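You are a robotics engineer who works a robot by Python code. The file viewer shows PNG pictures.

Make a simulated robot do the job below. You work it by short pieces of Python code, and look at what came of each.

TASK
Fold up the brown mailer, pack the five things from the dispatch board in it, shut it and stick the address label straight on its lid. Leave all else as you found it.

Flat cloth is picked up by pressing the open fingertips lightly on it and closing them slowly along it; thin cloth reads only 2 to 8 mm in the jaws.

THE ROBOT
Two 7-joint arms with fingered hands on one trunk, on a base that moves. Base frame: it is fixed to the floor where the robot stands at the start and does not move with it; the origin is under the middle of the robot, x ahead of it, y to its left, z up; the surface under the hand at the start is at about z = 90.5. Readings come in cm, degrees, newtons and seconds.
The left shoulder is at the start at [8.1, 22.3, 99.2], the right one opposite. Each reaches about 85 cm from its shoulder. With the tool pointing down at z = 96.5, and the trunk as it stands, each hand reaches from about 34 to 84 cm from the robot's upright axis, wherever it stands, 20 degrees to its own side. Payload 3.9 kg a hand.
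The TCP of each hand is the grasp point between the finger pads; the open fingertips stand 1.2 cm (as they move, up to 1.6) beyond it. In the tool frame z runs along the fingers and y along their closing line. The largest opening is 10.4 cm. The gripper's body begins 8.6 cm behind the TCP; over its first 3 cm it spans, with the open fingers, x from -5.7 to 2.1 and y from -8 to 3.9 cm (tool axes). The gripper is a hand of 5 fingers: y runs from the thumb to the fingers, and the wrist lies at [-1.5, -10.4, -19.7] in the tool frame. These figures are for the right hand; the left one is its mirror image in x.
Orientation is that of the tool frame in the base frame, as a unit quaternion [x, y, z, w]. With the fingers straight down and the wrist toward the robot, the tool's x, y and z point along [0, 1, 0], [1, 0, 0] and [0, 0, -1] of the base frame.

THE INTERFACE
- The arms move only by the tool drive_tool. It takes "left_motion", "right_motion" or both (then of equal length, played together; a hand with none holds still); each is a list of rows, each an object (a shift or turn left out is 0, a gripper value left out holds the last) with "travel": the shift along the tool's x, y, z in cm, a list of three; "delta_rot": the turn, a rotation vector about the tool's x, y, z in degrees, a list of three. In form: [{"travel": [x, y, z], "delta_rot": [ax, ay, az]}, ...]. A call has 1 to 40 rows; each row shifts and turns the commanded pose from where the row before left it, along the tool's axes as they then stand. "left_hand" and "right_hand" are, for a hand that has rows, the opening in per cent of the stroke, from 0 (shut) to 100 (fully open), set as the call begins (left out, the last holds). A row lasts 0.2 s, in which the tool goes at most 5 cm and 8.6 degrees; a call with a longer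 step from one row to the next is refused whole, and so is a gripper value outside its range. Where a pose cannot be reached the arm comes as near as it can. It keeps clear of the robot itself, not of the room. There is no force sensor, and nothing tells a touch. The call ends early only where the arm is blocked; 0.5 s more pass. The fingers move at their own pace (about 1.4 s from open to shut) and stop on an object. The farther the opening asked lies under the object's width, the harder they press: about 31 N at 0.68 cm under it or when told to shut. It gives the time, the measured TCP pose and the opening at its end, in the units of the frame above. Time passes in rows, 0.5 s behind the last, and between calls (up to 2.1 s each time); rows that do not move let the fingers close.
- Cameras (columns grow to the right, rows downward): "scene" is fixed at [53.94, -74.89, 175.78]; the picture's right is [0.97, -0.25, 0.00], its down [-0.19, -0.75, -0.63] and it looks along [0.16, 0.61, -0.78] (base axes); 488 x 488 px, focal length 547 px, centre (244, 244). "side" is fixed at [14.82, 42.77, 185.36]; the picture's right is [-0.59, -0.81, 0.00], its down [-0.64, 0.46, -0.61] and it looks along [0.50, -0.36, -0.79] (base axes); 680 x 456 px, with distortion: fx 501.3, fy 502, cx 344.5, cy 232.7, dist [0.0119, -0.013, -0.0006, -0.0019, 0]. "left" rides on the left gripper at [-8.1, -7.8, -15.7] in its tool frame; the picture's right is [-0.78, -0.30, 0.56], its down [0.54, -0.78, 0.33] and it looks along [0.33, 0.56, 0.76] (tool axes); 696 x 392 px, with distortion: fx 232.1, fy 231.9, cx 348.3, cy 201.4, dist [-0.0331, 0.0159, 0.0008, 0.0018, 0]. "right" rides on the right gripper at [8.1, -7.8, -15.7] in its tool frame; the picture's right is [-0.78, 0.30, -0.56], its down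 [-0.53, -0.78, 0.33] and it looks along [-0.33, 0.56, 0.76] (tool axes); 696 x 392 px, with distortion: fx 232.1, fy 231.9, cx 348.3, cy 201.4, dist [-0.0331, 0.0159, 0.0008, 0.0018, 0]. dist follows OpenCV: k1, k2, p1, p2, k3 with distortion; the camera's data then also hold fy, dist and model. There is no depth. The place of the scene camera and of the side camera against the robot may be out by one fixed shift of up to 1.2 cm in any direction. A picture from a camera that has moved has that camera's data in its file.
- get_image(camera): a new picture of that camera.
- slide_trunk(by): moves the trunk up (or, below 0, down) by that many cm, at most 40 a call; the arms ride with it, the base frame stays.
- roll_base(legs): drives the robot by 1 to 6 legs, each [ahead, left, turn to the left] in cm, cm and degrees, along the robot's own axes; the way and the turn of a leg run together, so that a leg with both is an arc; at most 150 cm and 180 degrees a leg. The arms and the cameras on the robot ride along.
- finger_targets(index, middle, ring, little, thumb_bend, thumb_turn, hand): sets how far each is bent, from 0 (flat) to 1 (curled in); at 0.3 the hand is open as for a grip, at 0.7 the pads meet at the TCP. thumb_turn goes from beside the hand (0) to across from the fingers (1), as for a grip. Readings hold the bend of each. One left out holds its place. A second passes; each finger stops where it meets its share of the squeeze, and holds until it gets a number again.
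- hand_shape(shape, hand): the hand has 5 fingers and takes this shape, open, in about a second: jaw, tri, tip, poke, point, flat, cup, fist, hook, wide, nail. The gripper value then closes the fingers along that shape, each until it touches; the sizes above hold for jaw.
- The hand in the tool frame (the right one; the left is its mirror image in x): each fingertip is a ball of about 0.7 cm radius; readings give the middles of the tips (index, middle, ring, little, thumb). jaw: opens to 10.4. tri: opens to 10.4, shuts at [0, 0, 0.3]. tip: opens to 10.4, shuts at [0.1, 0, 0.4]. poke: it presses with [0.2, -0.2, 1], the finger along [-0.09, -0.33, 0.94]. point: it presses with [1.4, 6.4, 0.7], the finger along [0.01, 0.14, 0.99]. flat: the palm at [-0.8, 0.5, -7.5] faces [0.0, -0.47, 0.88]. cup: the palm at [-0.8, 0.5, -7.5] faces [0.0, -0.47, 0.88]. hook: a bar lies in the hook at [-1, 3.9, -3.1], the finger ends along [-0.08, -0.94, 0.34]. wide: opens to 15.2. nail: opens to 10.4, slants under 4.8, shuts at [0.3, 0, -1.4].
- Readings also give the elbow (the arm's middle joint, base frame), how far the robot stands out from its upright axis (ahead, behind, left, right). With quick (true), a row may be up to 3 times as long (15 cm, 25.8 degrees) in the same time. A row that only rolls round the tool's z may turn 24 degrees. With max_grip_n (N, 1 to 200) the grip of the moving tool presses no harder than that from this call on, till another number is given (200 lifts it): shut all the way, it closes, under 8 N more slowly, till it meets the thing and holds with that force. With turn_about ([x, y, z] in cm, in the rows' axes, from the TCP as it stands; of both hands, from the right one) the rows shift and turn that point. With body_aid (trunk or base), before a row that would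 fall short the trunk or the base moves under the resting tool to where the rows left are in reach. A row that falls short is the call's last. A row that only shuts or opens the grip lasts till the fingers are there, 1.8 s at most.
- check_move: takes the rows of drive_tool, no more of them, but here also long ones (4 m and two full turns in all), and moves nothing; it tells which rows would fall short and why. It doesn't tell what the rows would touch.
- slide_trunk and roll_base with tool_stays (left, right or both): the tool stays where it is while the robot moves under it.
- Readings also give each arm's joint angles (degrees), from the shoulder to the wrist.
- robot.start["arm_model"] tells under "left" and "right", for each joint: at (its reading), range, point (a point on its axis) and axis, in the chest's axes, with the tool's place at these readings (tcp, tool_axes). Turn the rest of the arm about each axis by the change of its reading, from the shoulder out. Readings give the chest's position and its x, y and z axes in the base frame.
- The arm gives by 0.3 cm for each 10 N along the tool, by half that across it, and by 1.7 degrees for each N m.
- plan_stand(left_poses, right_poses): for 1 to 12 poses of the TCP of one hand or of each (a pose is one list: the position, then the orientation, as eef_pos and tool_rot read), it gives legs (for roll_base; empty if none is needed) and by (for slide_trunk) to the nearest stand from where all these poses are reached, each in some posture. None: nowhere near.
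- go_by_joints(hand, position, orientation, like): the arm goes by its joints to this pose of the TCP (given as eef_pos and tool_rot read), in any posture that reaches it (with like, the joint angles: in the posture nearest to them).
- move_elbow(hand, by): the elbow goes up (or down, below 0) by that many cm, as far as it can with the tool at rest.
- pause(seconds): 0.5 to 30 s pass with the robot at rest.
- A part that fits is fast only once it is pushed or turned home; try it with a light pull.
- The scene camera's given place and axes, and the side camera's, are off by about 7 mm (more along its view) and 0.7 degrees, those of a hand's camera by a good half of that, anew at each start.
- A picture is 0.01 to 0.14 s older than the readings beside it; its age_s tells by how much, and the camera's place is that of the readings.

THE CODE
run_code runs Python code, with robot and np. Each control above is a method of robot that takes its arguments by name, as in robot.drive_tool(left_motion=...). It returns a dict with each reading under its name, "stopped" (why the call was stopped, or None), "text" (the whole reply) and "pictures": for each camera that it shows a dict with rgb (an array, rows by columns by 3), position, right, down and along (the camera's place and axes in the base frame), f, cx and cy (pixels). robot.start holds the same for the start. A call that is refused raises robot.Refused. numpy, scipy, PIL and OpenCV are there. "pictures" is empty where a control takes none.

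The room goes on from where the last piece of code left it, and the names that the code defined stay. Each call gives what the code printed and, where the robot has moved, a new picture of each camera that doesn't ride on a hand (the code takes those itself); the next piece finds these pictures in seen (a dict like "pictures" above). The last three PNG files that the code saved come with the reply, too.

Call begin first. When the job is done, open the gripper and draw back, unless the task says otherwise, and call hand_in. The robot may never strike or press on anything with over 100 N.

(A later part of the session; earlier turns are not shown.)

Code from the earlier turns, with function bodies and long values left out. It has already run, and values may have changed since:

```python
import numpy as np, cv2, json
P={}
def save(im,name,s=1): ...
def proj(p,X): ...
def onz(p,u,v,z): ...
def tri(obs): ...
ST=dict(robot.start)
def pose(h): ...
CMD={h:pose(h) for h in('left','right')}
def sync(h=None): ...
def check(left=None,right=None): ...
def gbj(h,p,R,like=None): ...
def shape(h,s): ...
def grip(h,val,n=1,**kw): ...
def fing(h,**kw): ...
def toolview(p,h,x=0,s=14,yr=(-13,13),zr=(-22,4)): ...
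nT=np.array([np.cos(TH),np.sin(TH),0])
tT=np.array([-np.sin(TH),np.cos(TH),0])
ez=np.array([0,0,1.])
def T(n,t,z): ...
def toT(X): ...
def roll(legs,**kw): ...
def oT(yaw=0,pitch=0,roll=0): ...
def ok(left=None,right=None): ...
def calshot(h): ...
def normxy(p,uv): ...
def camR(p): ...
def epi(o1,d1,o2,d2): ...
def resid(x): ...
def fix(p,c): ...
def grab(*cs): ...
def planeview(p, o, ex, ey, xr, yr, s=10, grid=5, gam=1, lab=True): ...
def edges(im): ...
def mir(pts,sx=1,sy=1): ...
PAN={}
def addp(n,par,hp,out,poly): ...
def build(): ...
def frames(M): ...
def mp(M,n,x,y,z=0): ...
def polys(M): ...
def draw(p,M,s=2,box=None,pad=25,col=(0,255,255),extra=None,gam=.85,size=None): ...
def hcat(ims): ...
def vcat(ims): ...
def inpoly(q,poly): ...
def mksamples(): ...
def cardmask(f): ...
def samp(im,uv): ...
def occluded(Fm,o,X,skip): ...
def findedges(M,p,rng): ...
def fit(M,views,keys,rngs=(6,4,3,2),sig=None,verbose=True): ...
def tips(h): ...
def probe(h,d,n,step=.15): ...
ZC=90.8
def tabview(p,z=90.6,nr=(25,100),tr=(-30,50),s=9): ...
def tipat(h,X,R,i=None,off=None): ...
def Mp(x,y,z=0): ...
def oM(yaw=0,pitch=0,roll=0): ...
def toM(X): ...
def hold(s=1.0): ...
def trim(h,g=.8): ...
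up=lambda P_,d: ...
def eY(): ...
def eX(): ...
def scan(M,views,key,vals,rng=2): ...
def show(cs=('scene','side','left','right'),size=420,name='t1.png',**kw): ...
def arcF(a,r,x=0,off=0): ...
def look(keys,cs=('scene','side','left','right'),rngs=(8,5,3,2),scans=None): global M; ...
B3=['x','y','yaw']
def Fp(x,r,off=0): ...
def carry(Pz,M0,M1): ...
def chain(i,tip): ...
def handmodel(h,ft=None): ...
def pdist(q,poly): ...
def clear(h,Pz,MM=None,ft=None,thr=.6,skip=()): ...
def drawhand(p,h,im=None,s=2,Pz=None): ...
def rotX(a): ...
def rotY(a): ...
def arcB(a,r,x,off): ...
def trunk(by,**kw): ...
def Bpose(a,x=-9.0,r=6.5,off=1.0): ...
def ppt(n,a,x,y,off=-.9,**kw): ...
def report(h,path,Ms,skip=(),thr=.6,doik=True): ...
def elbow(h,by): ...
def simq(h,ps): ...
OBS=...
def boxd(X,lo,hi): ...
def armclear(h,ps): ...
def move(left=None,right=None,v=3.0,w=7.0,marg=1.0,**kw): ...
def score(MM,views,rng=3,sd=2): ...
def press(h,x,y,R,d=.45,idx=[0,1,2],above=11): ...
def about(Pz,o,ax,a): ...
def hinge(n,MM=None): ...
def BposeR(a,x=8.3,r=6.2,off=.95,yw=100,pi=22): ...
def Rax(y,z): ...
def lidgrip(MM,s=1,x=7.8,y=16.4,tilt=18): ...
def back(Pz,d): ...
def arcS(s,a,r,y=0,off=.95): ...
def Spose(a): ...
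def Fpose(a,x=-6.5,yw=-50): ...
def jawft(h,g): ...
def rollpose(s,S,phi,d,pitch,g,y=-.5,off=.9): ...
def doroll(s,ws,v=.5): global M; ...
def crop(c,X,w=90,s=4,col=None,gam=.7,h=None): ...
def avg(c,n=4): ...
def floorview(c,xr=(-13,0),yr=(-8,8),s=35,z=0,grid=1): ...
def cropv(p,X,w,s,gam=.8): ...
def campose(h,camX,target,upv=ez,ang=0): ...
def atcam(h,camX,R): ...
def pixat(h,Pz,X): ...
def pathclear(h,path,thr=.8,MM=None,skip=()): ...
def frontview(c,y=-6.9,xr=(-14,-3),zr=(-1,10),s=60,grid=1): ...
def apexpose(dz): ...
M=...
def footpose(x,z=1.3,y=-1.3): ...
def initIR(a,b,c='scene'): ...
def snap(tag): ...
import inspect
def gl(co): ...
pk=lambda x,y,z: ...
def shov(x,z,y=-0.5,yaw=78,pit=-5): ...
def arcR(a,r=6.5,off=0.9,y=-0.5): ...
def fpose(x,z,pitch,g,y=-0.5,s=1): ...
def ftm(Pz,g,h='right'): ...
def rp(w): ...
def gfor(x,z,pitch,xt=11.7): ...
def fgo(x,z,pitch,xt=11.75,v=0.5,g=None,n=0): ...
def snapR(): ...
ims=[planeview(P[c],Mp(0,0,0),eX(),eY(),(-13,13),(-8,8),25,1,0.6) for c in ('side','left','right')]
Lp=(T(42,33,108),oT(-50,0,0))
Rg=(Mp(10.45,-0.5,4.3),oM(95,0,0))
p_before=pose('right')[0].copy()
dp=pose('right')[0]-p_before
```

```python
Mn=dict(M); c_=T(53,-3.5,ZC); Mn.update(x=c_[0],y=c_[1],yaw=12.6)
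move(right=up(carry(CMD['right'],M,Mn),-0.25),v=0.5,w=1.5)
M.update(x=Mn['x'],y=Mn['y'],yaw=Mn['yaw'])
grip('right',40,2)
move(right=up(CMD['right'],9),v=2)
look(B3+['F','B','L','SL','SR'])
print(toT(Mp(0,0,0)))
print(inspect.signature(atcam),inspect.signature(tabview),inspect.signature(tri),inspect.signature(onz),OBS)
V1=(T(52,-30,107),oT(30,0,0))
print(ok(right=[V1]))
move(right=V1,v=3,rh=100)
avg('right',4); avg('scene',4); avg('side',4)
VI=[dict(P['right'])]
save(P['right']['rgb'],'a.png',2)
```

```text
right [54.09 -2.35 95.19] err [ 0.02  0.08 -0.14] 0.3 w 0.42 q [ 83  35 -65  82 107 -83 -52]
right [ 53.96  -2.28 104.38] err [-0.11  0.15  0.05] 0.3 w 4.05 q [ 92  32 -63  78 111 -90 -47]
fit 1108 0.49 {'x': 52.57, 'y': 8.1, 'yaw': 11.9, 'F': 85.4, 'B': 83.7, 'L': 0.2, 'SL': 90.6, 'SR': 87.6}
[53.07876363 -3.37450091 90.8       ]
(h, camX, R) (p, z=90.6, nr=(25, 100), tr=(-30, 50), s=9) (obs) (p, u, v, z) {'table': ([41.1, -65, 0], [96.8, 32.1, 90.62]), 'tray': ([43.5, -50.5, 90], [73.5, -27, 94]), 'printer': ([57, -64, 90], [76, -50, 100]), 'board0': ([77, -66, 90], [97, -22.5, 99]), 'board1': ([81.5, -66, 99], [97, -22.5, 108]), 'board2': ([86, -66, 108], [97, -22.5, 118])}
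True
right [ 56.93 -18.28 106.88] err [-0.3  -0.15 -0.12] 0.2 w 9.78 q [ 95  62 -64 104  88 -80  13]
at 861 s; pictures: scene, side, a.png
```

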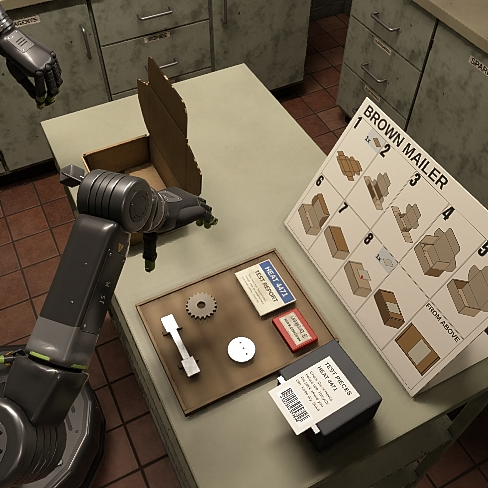

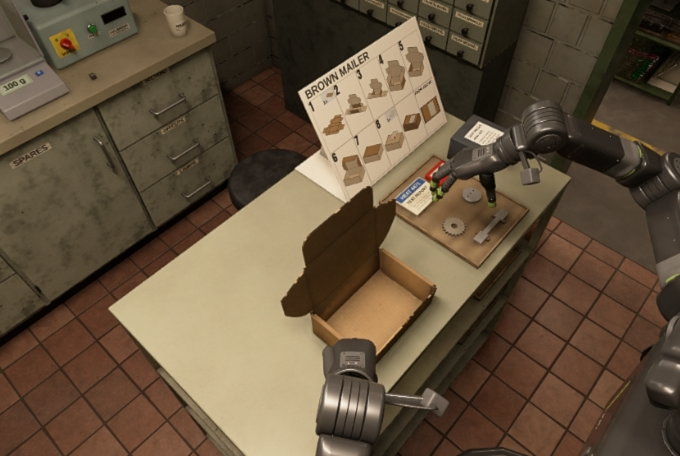

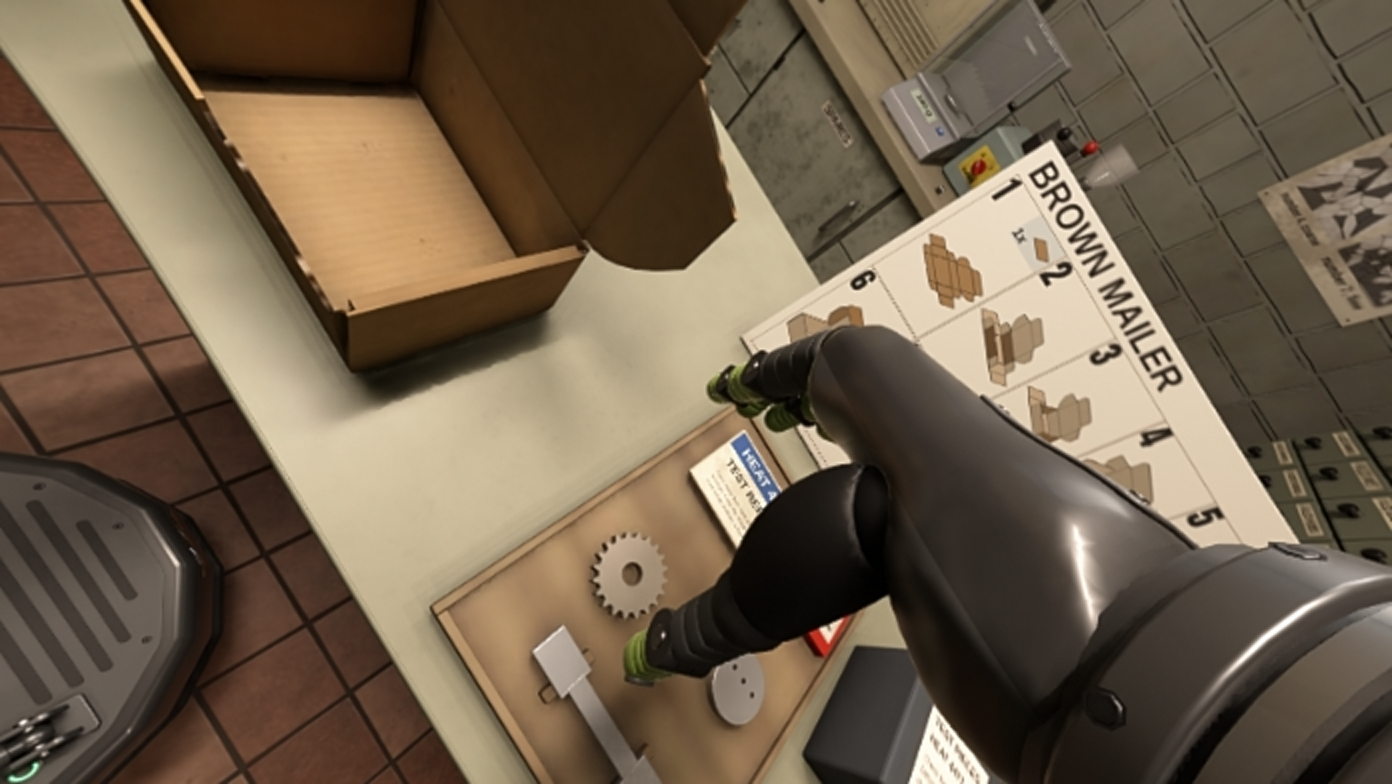

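```python
Vs=[(T(58,-46,105),oT(10,0,0)),(T(70,-47,106),oT(0,0,0)),(T(70,-41,105),oT(-25,0,0)),(T(52,-52,106),oT(-15,5,0))]
print(ok(right=Vs))
ims=[]
for V in Vs:
    move(right=V,v=3,rh=0); hold(0.5)
    avg('right',4); VI.append(dict(P['right'])); ims.append(P['right']['rgb'])
save(vcat([hcat(ims[:2]),hcat(ims[2:])]),'a.png',1.3)
```

```text
True
right [ 66.29 -32.42 105.24] err [-0.23  0.05  0.24] 0.4 w 6.49 q [ 95  66 -66  83  82 -77   6]
right [ 78.59 -30.94 106.09] err [ 0.13 -0.07  0.09] 0.2 w 2.95 q [102  41 -69  41  75 -74  -2]
right [ 77.24 -25.03 105.09] err [ 0.07 -0.02  0.09] 0.3 w 1.99 q [100  39 -74  57  58 -80  41]
right [ 61.71 -39.53 106.05] err [-0.24  0.09  0.05] 0.4 w 0.01 q [ 92  80 -65  99  70 -77  34]
at 875 s; pictures: scene, side, a.png
```

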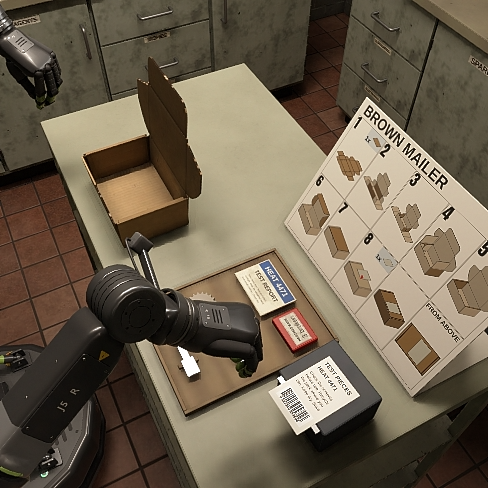

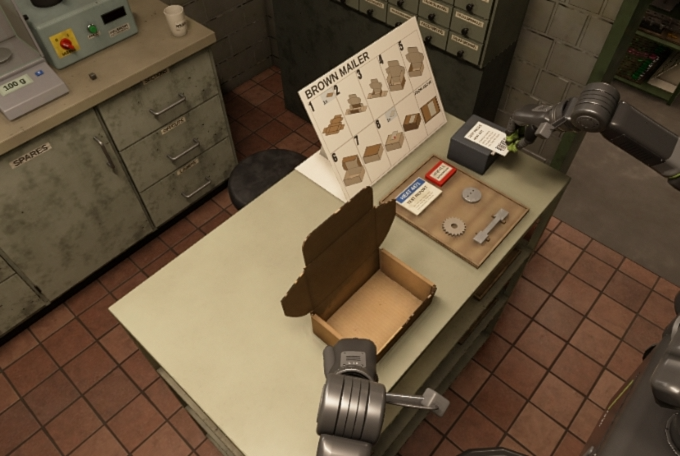

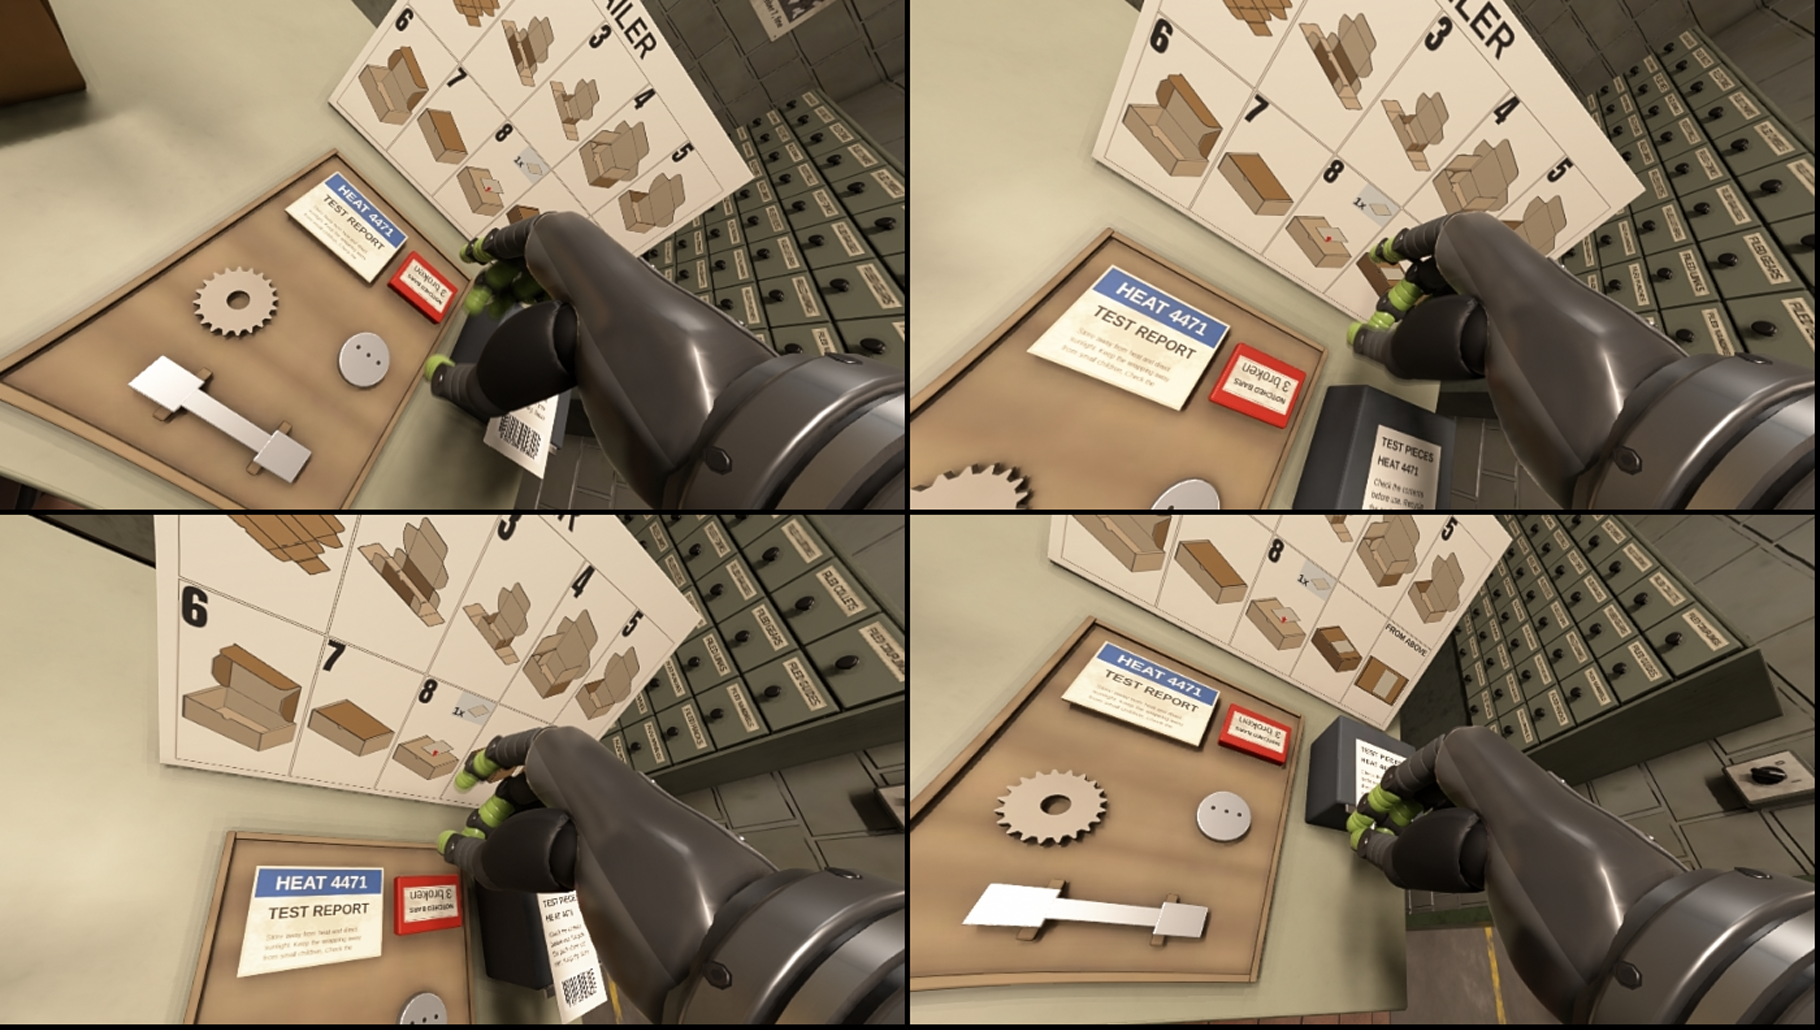

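```python
def tv(p,z,nr,tr,s=20,grid=2,gam=0.8):
    # picture: right = -t, up = +n
    return planeview(p,T(0,0,z),-tT,nT,(-tr[1],-tr[0]),nr,s,grid,gam)
ims=[tv(p,92,(42,75),(-52,-26),18) for p in (VI[1],VI[2],VI[3],VI[4],P['scene'],P['side'])]
save(vcat([hcat(ims[:3]),hcat(ims[3:])]),'a.png',1)
```

```text
at 875 s; pictures: a.png
```

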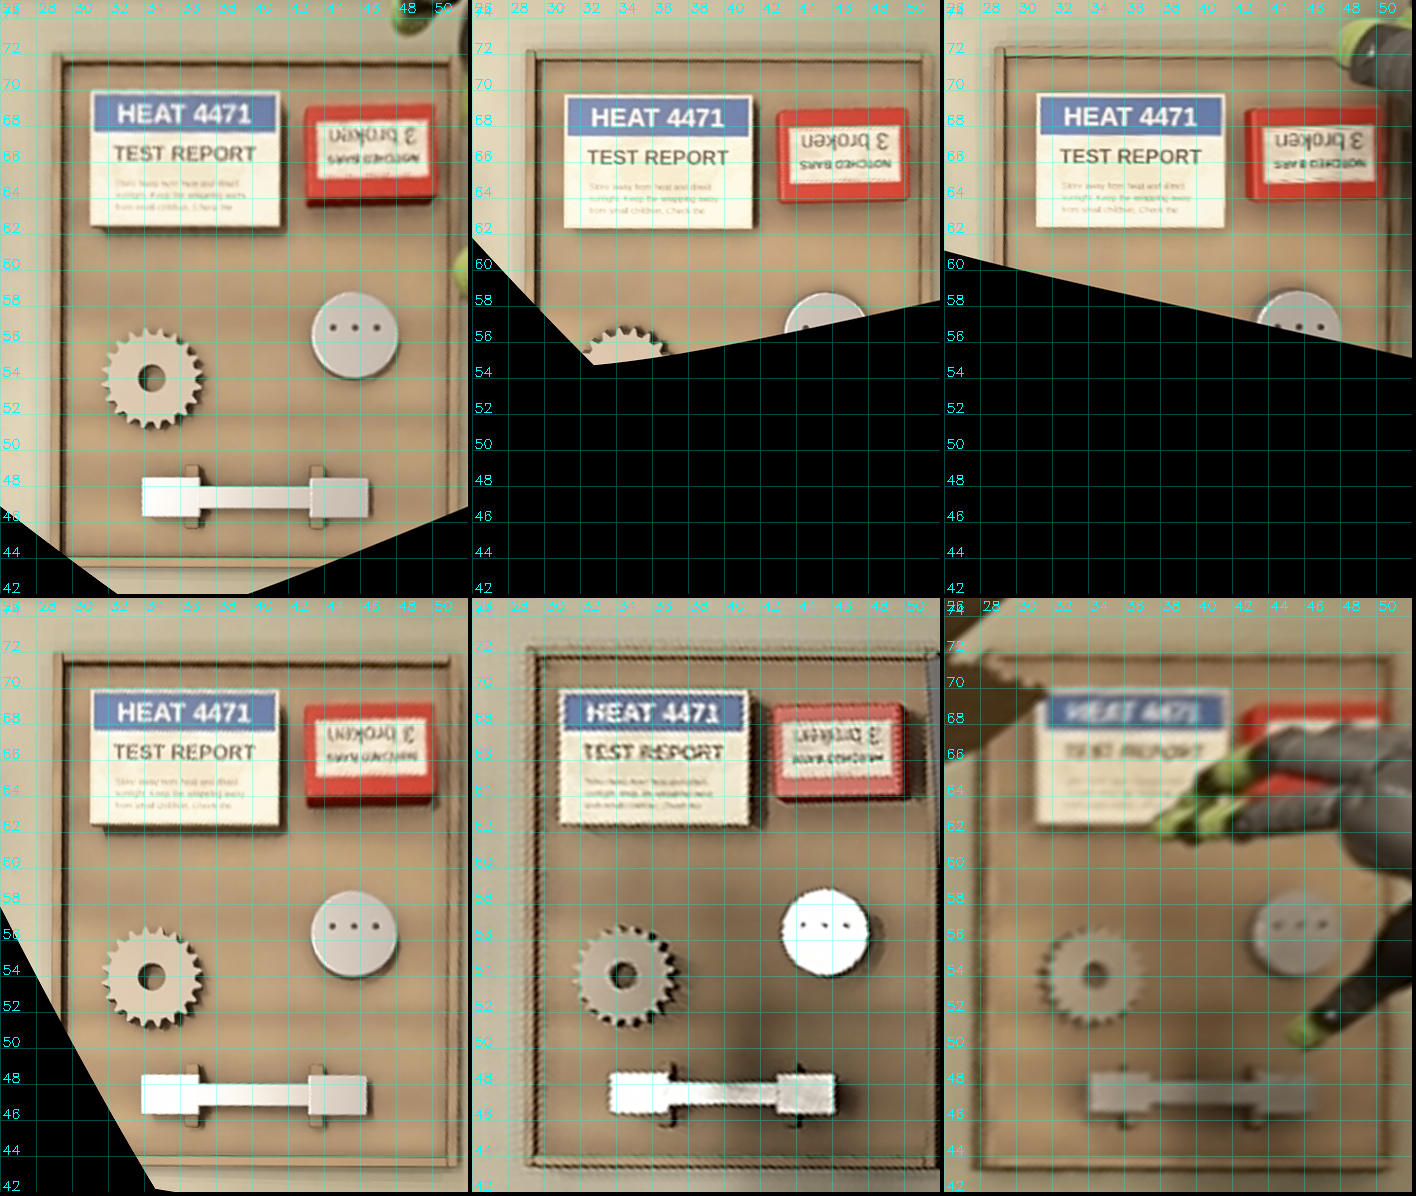

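```python
import cv2
def rectg(p,z,nr,tr,s=12):
    n=np.arange(nr[1],nr[0],-1/s); u=np.arange(-tr[1],-tr[0],1/s)
    U,N=np.meshgrid(u,n)
    X=N[...,None]*nT-U[...,None]*tT+z*ez
    uv=np.array(proj(p,X.reshape(-1,3)))
    if uv.shape[0]==2 and uv.shape[1]!=2: uv=uv.T
    uv=uv.reshape(U.shape+(2,)).astype(np.float32)
    return cv2.remap(p['rgb'],uv[...,0],uv[...,1],cv2.INTER_CUBIC)
def sweep(views,nr,tr,zs=np.arange(90.6,94.1,0.1),ch=None):
    out=[]
    for z in zs:
        g=[]
        for p in views:
            im=rectg(p,z,nr,tr).astype(np.float32)
            im=im.mean(2) if ch is None else im[...,ch]
            im=cv2.GaussianBlur(im,(0,0),1.2)-cv2.GaussianBlur(im,(0,0),5)
            g.append((im-im.mean())/im.std())
        out.append(np.mean([np.mean(g[i]*g[j]) for i in range(len(g)) for j in range(i)]))
    k=int(np.argmax(out)); return round(float(zs[k]),2),round(float(out[k]),2)
S0=P['scene']; 
print('report',sweep([VI[1],VI[2],VI[3],VI[4],S0],(63,69.5),(-41,-31.5)),sweep([VI[2],VI[4]],(63,69.5),(-41,-31.5)))
print('red',sweep([VI[1],VI[2],VI[3],VI[4],S0],(64.4,68.6),(-49.7,-43.3)),sweep([VI[2],VI[4]],(64.4,68.6),(-49.7,-43.3)))
print('gear',sweep([VI[0],VI[1],VI[4],S0,P['side']],(50.5,57.5),(-38,-31)))
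print('disc',sweep([VI[1],VI[4],S0],(55.5,58),(-47.3,-44)))
print('bar',sweep([VI[1],VI[4],S0],(46,49),(-47,-33)))
print('floor',sweep([VI[1],VI[4],S0],(49.5,62),(-42.5,-38),np.arange(89.6,93,0.1)))
a=cv2.resize(VI[4]['rgb'][70:360,20:330],None,fx=3.5,fy=3.5,interpolation=cv2.INTER_CUBIC)
save(a,'a.png',1)
```

```text
report (92.3, 0.83) (92.3, 0.94)
red (92.5, 0.89) (92.5, 0.97)
gear (92.1, 0.66)
disc (92.2, 0.98)
bar (92.4, 0.95)
floor (91.9, 0.9)
at 875 s; pictures: a.png
```

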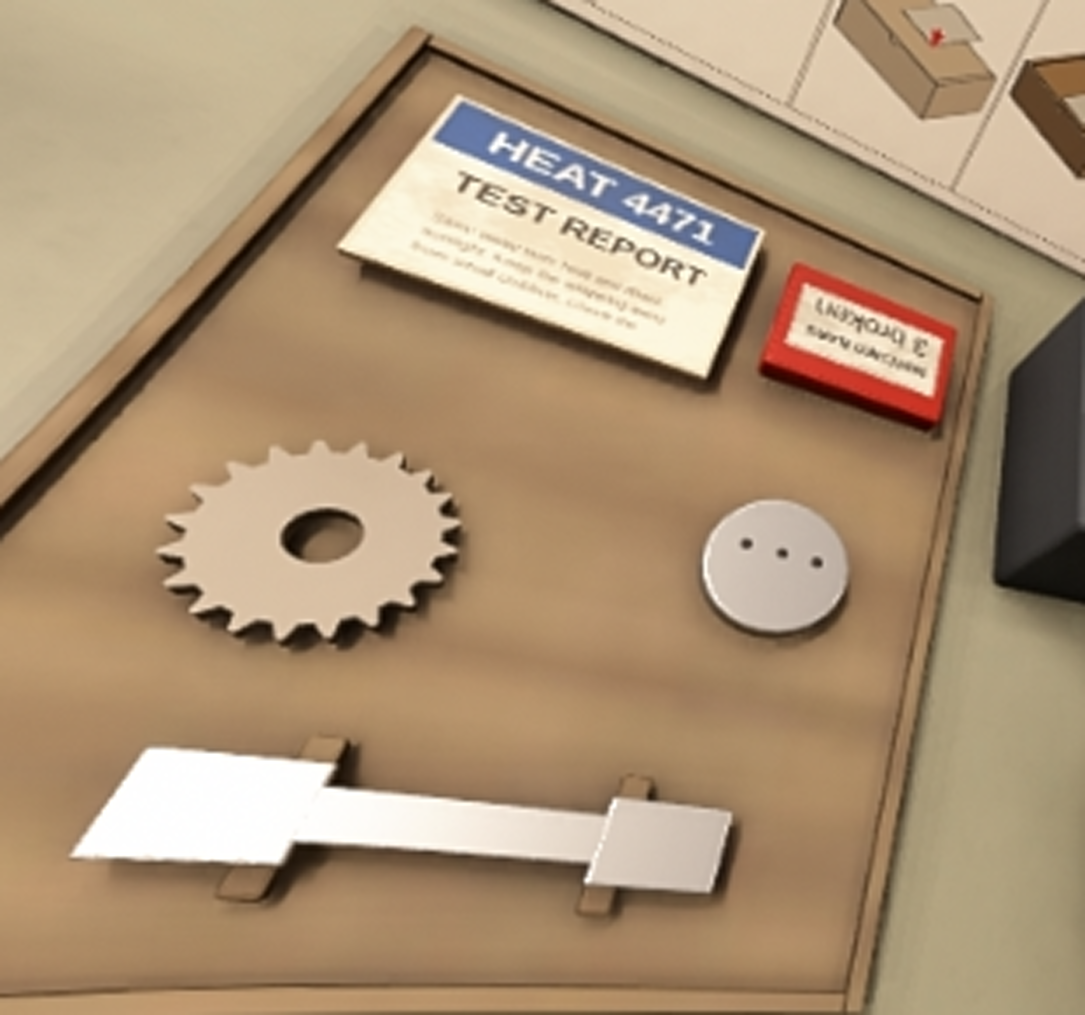

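```python
Vs=[(T(54,-44,104),oT(0,35,0)),(T(56,-44,99.5),oT(0,52,0))]
print(ok(right=Vs))
q=np.array(ST['right_joint angles'])
print(check(right=Vs) if False else '')
move(right=Vs[0],v=3); print(ST['right_elbow'])
avg('right',4); VI.append(dict(P['right']))
move(right=Vs[1],v=2); print(ST['right_elbow']); hold(0.5)
avg('right',6); VI.append(dict(P['right']))
save(vcat([VI[-2]['rgb'],VI[-1]['rgb']]),'a.png',2)
```

```text
True

right [ 62.03 -31.44 104.17] err [-0.16 -0.06  0.17] 0.3 w 0.01 q [ 79  90 -71 120  38 -36  58]
[19.37, -56.12, 112.64]
right [ 64.18 -30.96  99.52] err [ 0.04 -0.01  0.02] 0.2 w 0.01 q [ 68  88 -81 118 -31 -34 116]
[20.38, -55.63, 111.75]
at 878 s; pictures: scene, side, a.png
```

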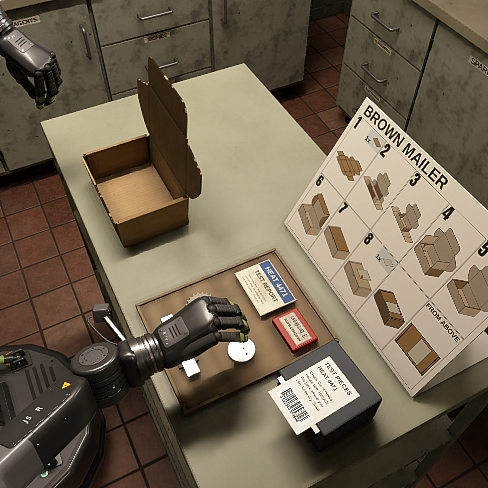

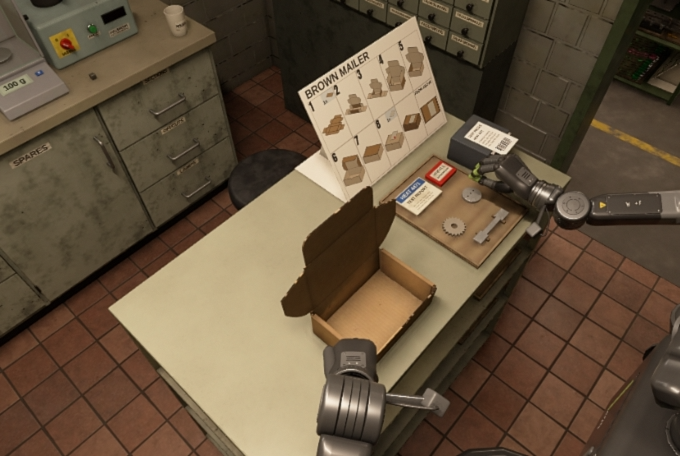

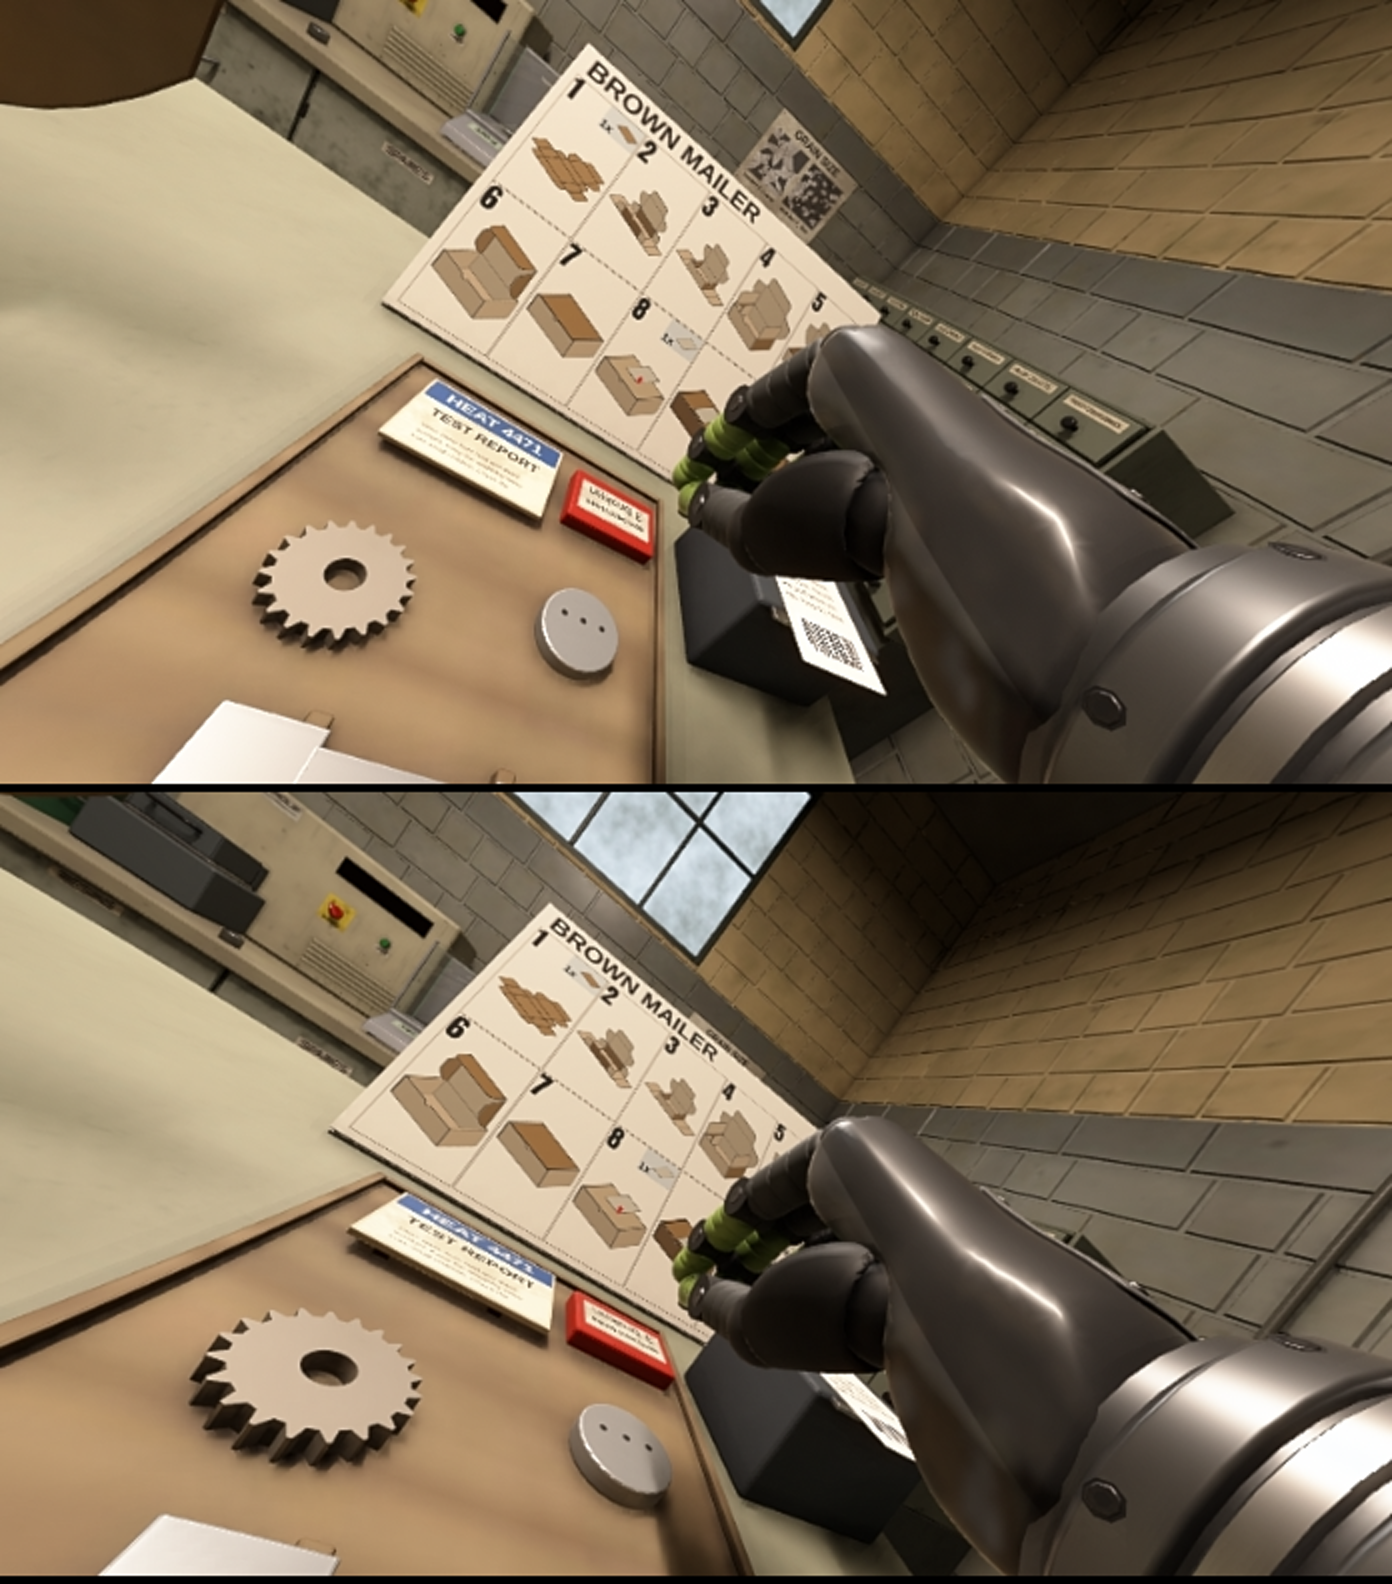

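```python
def fv(p,n,ur,zr=(90,94),s=60): return planeview(p,T(n,0,0),-tT,ez,ur,zr,s,1,0.6)
p=VI[-1]
save(vcat([fv(p,62.35,(29,44)),hcat([fv(p,63.9,(42,51)),fv(p,54.05,(43,49))]),fv(p,51.2,(30,40)),fv(VI[4],46.3,(32,48))]),'a.png',1)
```

```text
at 878 s; pictures: a.png
```

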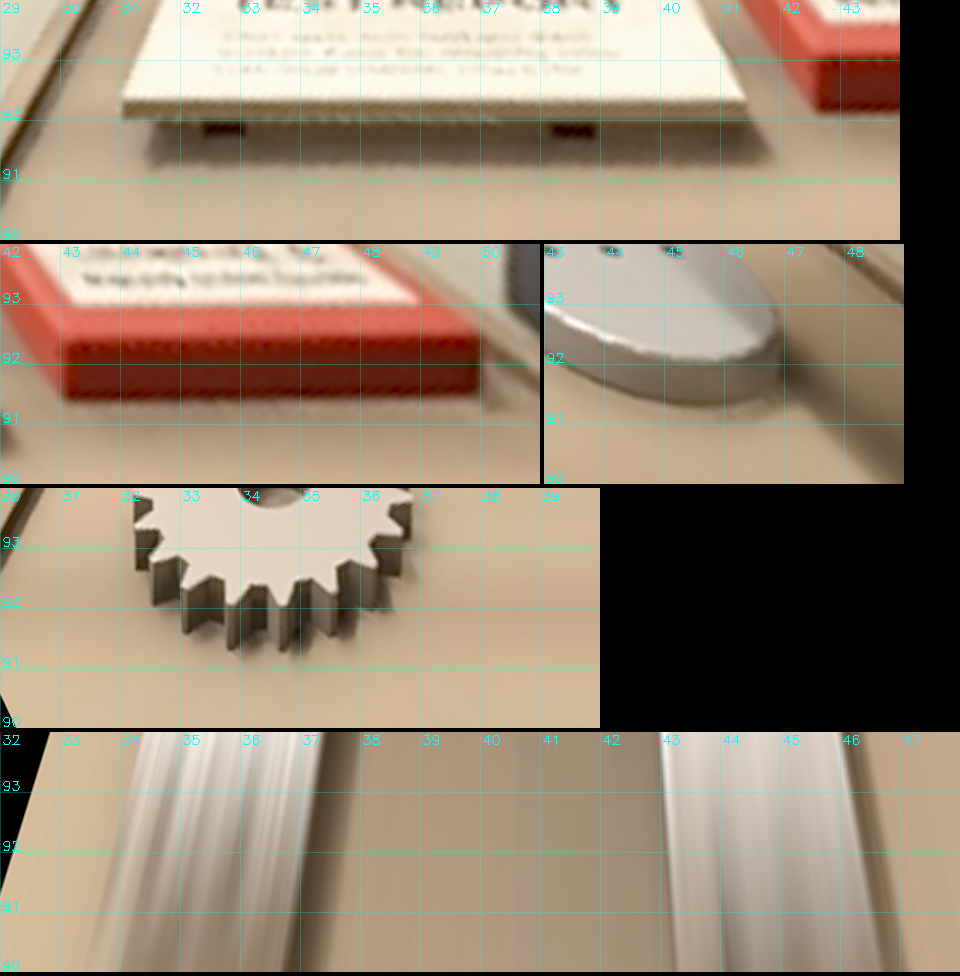

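```python
ims=[tv(p,98.5,(48,76),(-68,-48),20) for p in (VI[1],VI[3],VI[5],S0)]
ims.append(tv(P['side'],98.5,(48,76),(-68,-48),20))
save(hcat(ims),'a.png',1)
for nr in ((54,58),(58,62),(62,66)):
    print(nr,sweep([VI[3],S0,P['side']],nr,(-61,-54.5),np.arange(96,102,0.1)))
save(hcat([crop('scene',T(64,-58,96),w=150,s=5),crop('side',T(64,-58,96),w=107,s=7)]),'b.png',1)
```

```text
(54, 58) (98.0, 0.05)
(58, 62) (98.0, 0.21)
(62, 66) (98.0, 0.64)
at 878 s; pictures: b.png
```

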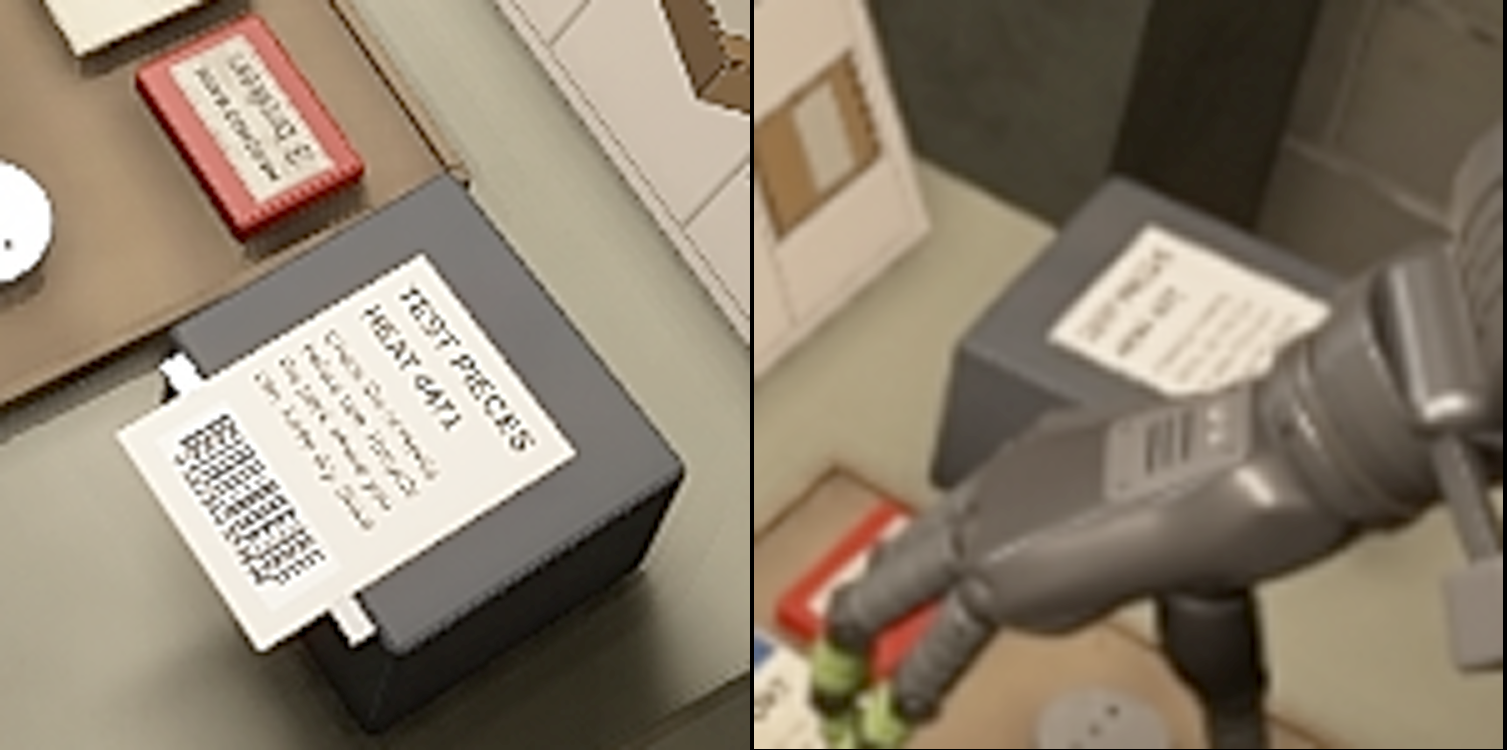

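```python
grab('scene','side')
ims=[tv(p,98.0,(50,74),(-66,-50),22,grid=1) for p in (VI[1],VI[3],VI[5],P['scene'],P['side'])]
save(hcat(ims),'c.png',1)
```

```text
at 878 s; pictures: c.png
```

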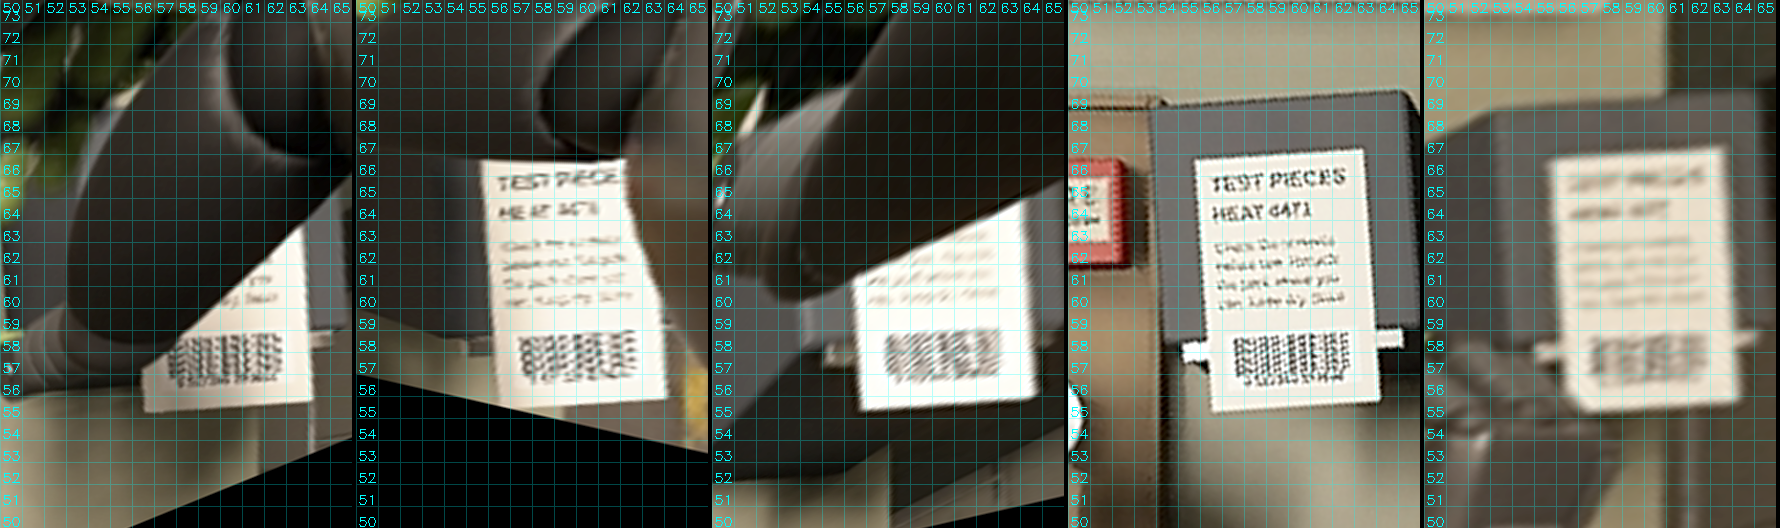

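```python
OBS['printer']=([55,-66.5,90],[70.2,-53.3,98.3])
ZF=91.35
move(right=[(T(53,-43,104),oT(0,35,0)),(T(49,-41,103),oT(0,0,0))],v=3)
shape('right','tri'); hold(0.5)
TRI={}
for g in (100,80,62,50,35):
    grip('right',g,2); hold(0.5); TRI[g]=np.array(ST['right_fingertips']); print(g,ST['right_width'],TRI[g].round(2).tolist())
print(ST['right_joint angles'],ST['right_elbow'])
```

```text
right [ 56.53 -29.35 103.13] err [-0.13  0.17  0.13] 0.2 w 0.01 q [ 92  77 -68 112  76 -78  35]
100 9.8 [[0.82, 5.72, 0.31], [-0.93, 5.91, 0.35], [-2.51, -0.71, -5.53], [-3.58, -0.77, -6.12], [-0.04, -6.03, 0.23]]
80 8.73 [[0.95, 5.11, 0.41], [-0.88, 4.8, 0.37], [-2.46, -0.63, -5.5], [-3.67, -0.83, -6.2], [-0.03, -4.99, 0.42]]
62 6.49 [[0.78, 3.9, 0.41], [-0.86, 3.87, 0.45], [-2.46, -0.63, -5.5], [-3.74, -0.78, -6.14], [0.04, -4.09, 0.35]]
50 5.2 [[0.77, 3.28, 0.45], [-0.91, 3.34, 0.27], [-2.46, -0.63, -5.5], [-3.57, -0.75, -6.15], [0.06, -3.39, 0.33]]
35 3.7 [[0.74, 2.48, 0.4], [-0.9, 2.45, 0.43], [-2.45, -0.67, -5.5], [-3.57, -0.75, -6.15], [0.03, -2.57, 0.23]]
[91.6, 77.4, -68.0, 112.3, 75.6, -77.4, 35.1] [26.17, -53.46, 113.26]
at 891 s; pictures: scene, side
```

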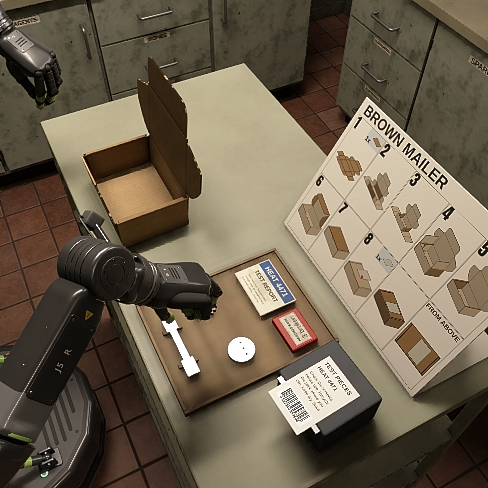

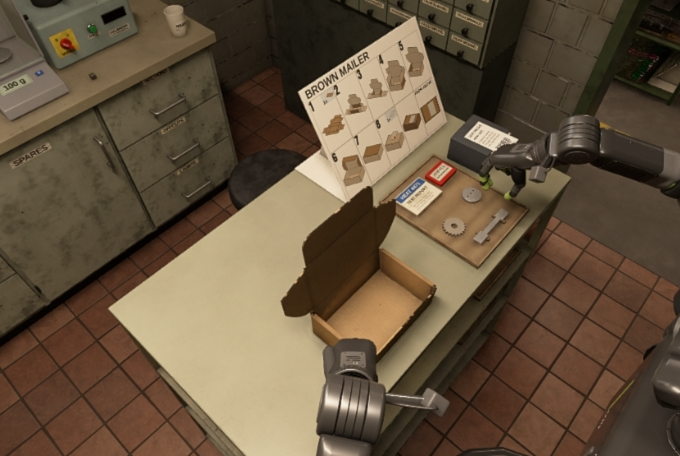

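```python
def goto(h,g,v=2,n=2,tol=0.08,**kw):
    """move, then correct the command so that the measured pose meets g"""
    move(**{h:g},v=v,quiet=True,**kw)
    for i in range(n):
        e=pose(h)[0]-g[0]; dR=g[1]*pose(h)[1].inv()
        if np.linalg.norm(e)<tol*1.5: break
        move(**{h:(CMD[h][0]-e,CMD[h][1])},v=1,quiet=True)
    return (pose(h)[0]-g[0]).round(2)
def rel(h,d,v=1,**kw):
    move(**{h:(CMD[h][0]+np.array(d,float),CMD[h][1])},v=v,quiet=True,**kw)
def tipsT(h='right',idx=(0,1,4)): return [toT(t).round(2).tolist() for t in np.array(tips(h))[list(idx)]]
Gb=(T(47.4,-40.1,92.6),oT(0,0,0))
print(goto('right',up(Gb,2.5),rh=28))
rel('right',[0,0,-2.5],v=0.8)
print(tipsT(),toT(pose('right')[0]))
grab('right','scene','side')
save(hcat([crop('right',Gb[0],w=140,s=4),crop('scene',Gb[0],w=112,s=5),crop('side',Gb[0],w=80,s=7)]),'a.png',1)
```

```text
[-0.07 -0.06 -0.07]
[[49.49, -39.36, 92.22], [49.52, -41.09, 92.19], [45.02, -40.14, 92.36]] [ 47.29784829 -40.21463473  92.66      ]
at 895 s; pictures: scene, side, a.png
```

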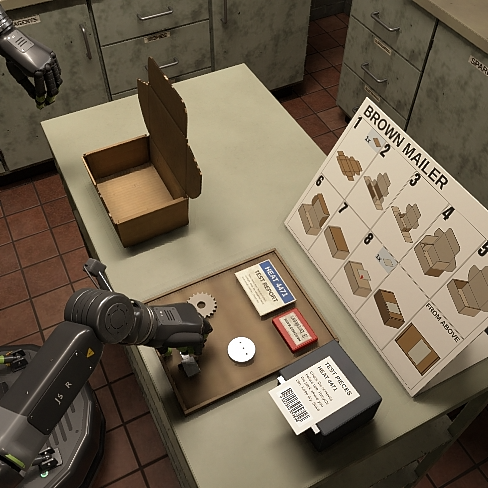

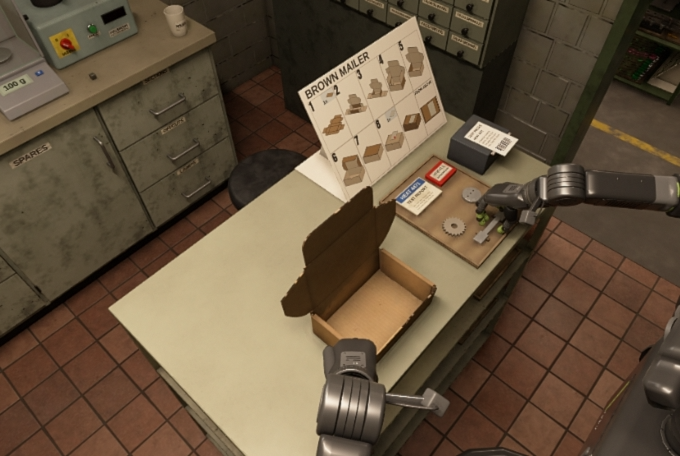

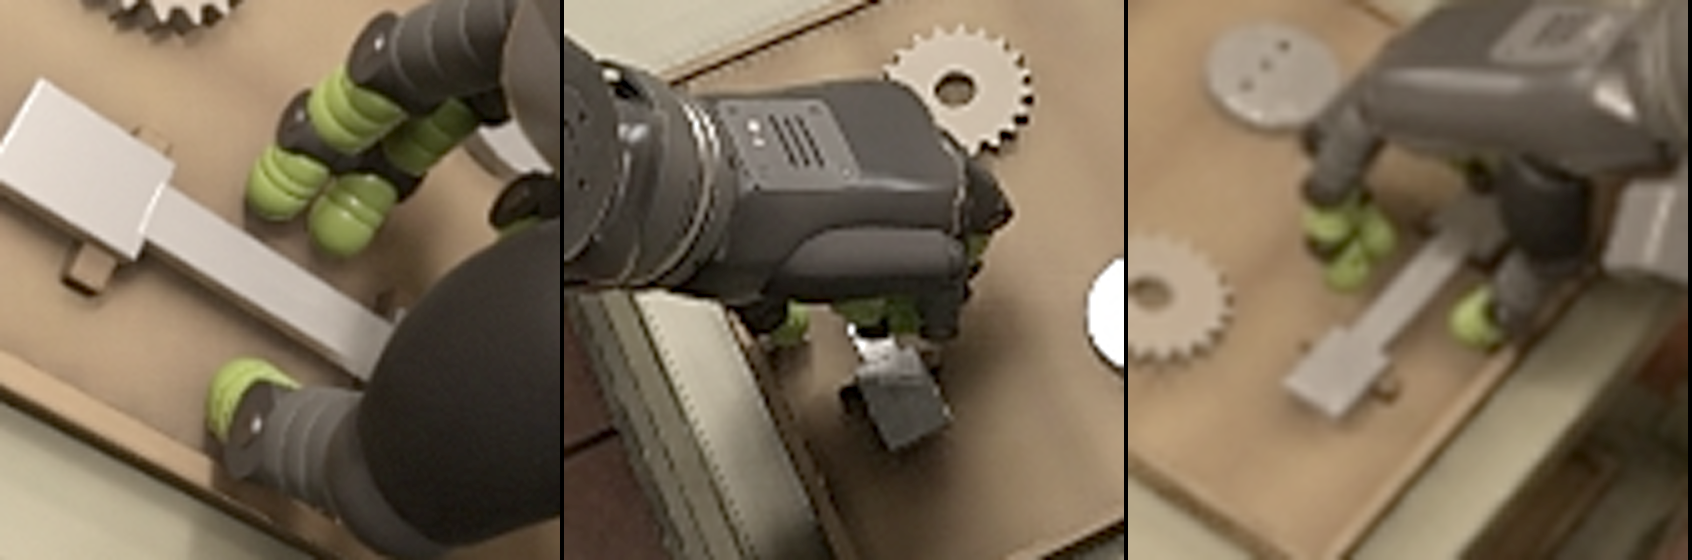

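```python
grip('right',0,3,max_grip_n=12); hold(0.5)
print(ST['right_width'],tipsT())
rel('right',[0,0,4],v=0.8)
print(ST['right_width'],tipsT())
grab('right','scene','side')
X_=pose('right')[0]
save(hcat([crop('right',X_,w=140,s=4),crop('scene',X_,w=112,s=5),crop('side',X_,w=80,s=7)]),'a.png',1)
for y in (-3.5,-3,-2.5,-2,-1):
    for pit in (0,-6):
        print(y,pit,clear('right',(Mp(0,y,1.1),oM(0,pit,0)),thr=1.5))
```

```text
0.71 [[48.16, -39.35, 92.22], [48.19, -40.95, 92.17], [45.91, -40.22, 92.34]]
0.68 [[48.01, -39.57, 96.13], [48.24, -41.35, 96.23], [45.84, -40.51, 96.21]]
-3.5 0 {'base': ('idx2', 0.0), 'F': ('thumb1', -0.7), 'table': ('idx2', 0.2)}
-3.5 -6 {'base': ('idx2', -0.1), 'F': ('thumb1', -0.1), 'table': ('idx2', 0.1)}
-3 0 {'base': ('idx2', 0.0), 'F': ('thumb1', -0.2), 'table': ('idx2', 0.2)}
-3 -6 {'base': ('idx2', -0.1), 'F': ('thumb1', 0.4), 'table': ('idx2', 0.1)}
-2.5 0 {'base': ('idx2', 0.0), 'F': ('thumb1', 0.3), 'table': ('idx2', 0.2)}
-2.5 -6 {'base': ('idx2', -0.1), 'F': ('thumb1', 0.9), 'table': ('idx2', 0.1)}
-2 0 {'base': ('idx2', 0.0), 'F': ('thumb1', 0.8), 'table': ('idx2', 0.2)}
-2 -6 {'base': ('idx2', -0.1), 'F': ('thumb1', 1.4), 'table': ('idx2', 0.1)}
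-1 0 {'base': ('idx2', 0.0), 'table': ('idx2', 0.2)}
-1 -6 {'base': ('idx2', -0.1), 'table': ('idx2', 0.1)}
at 899 s; pictures: scene, side, a.png
```

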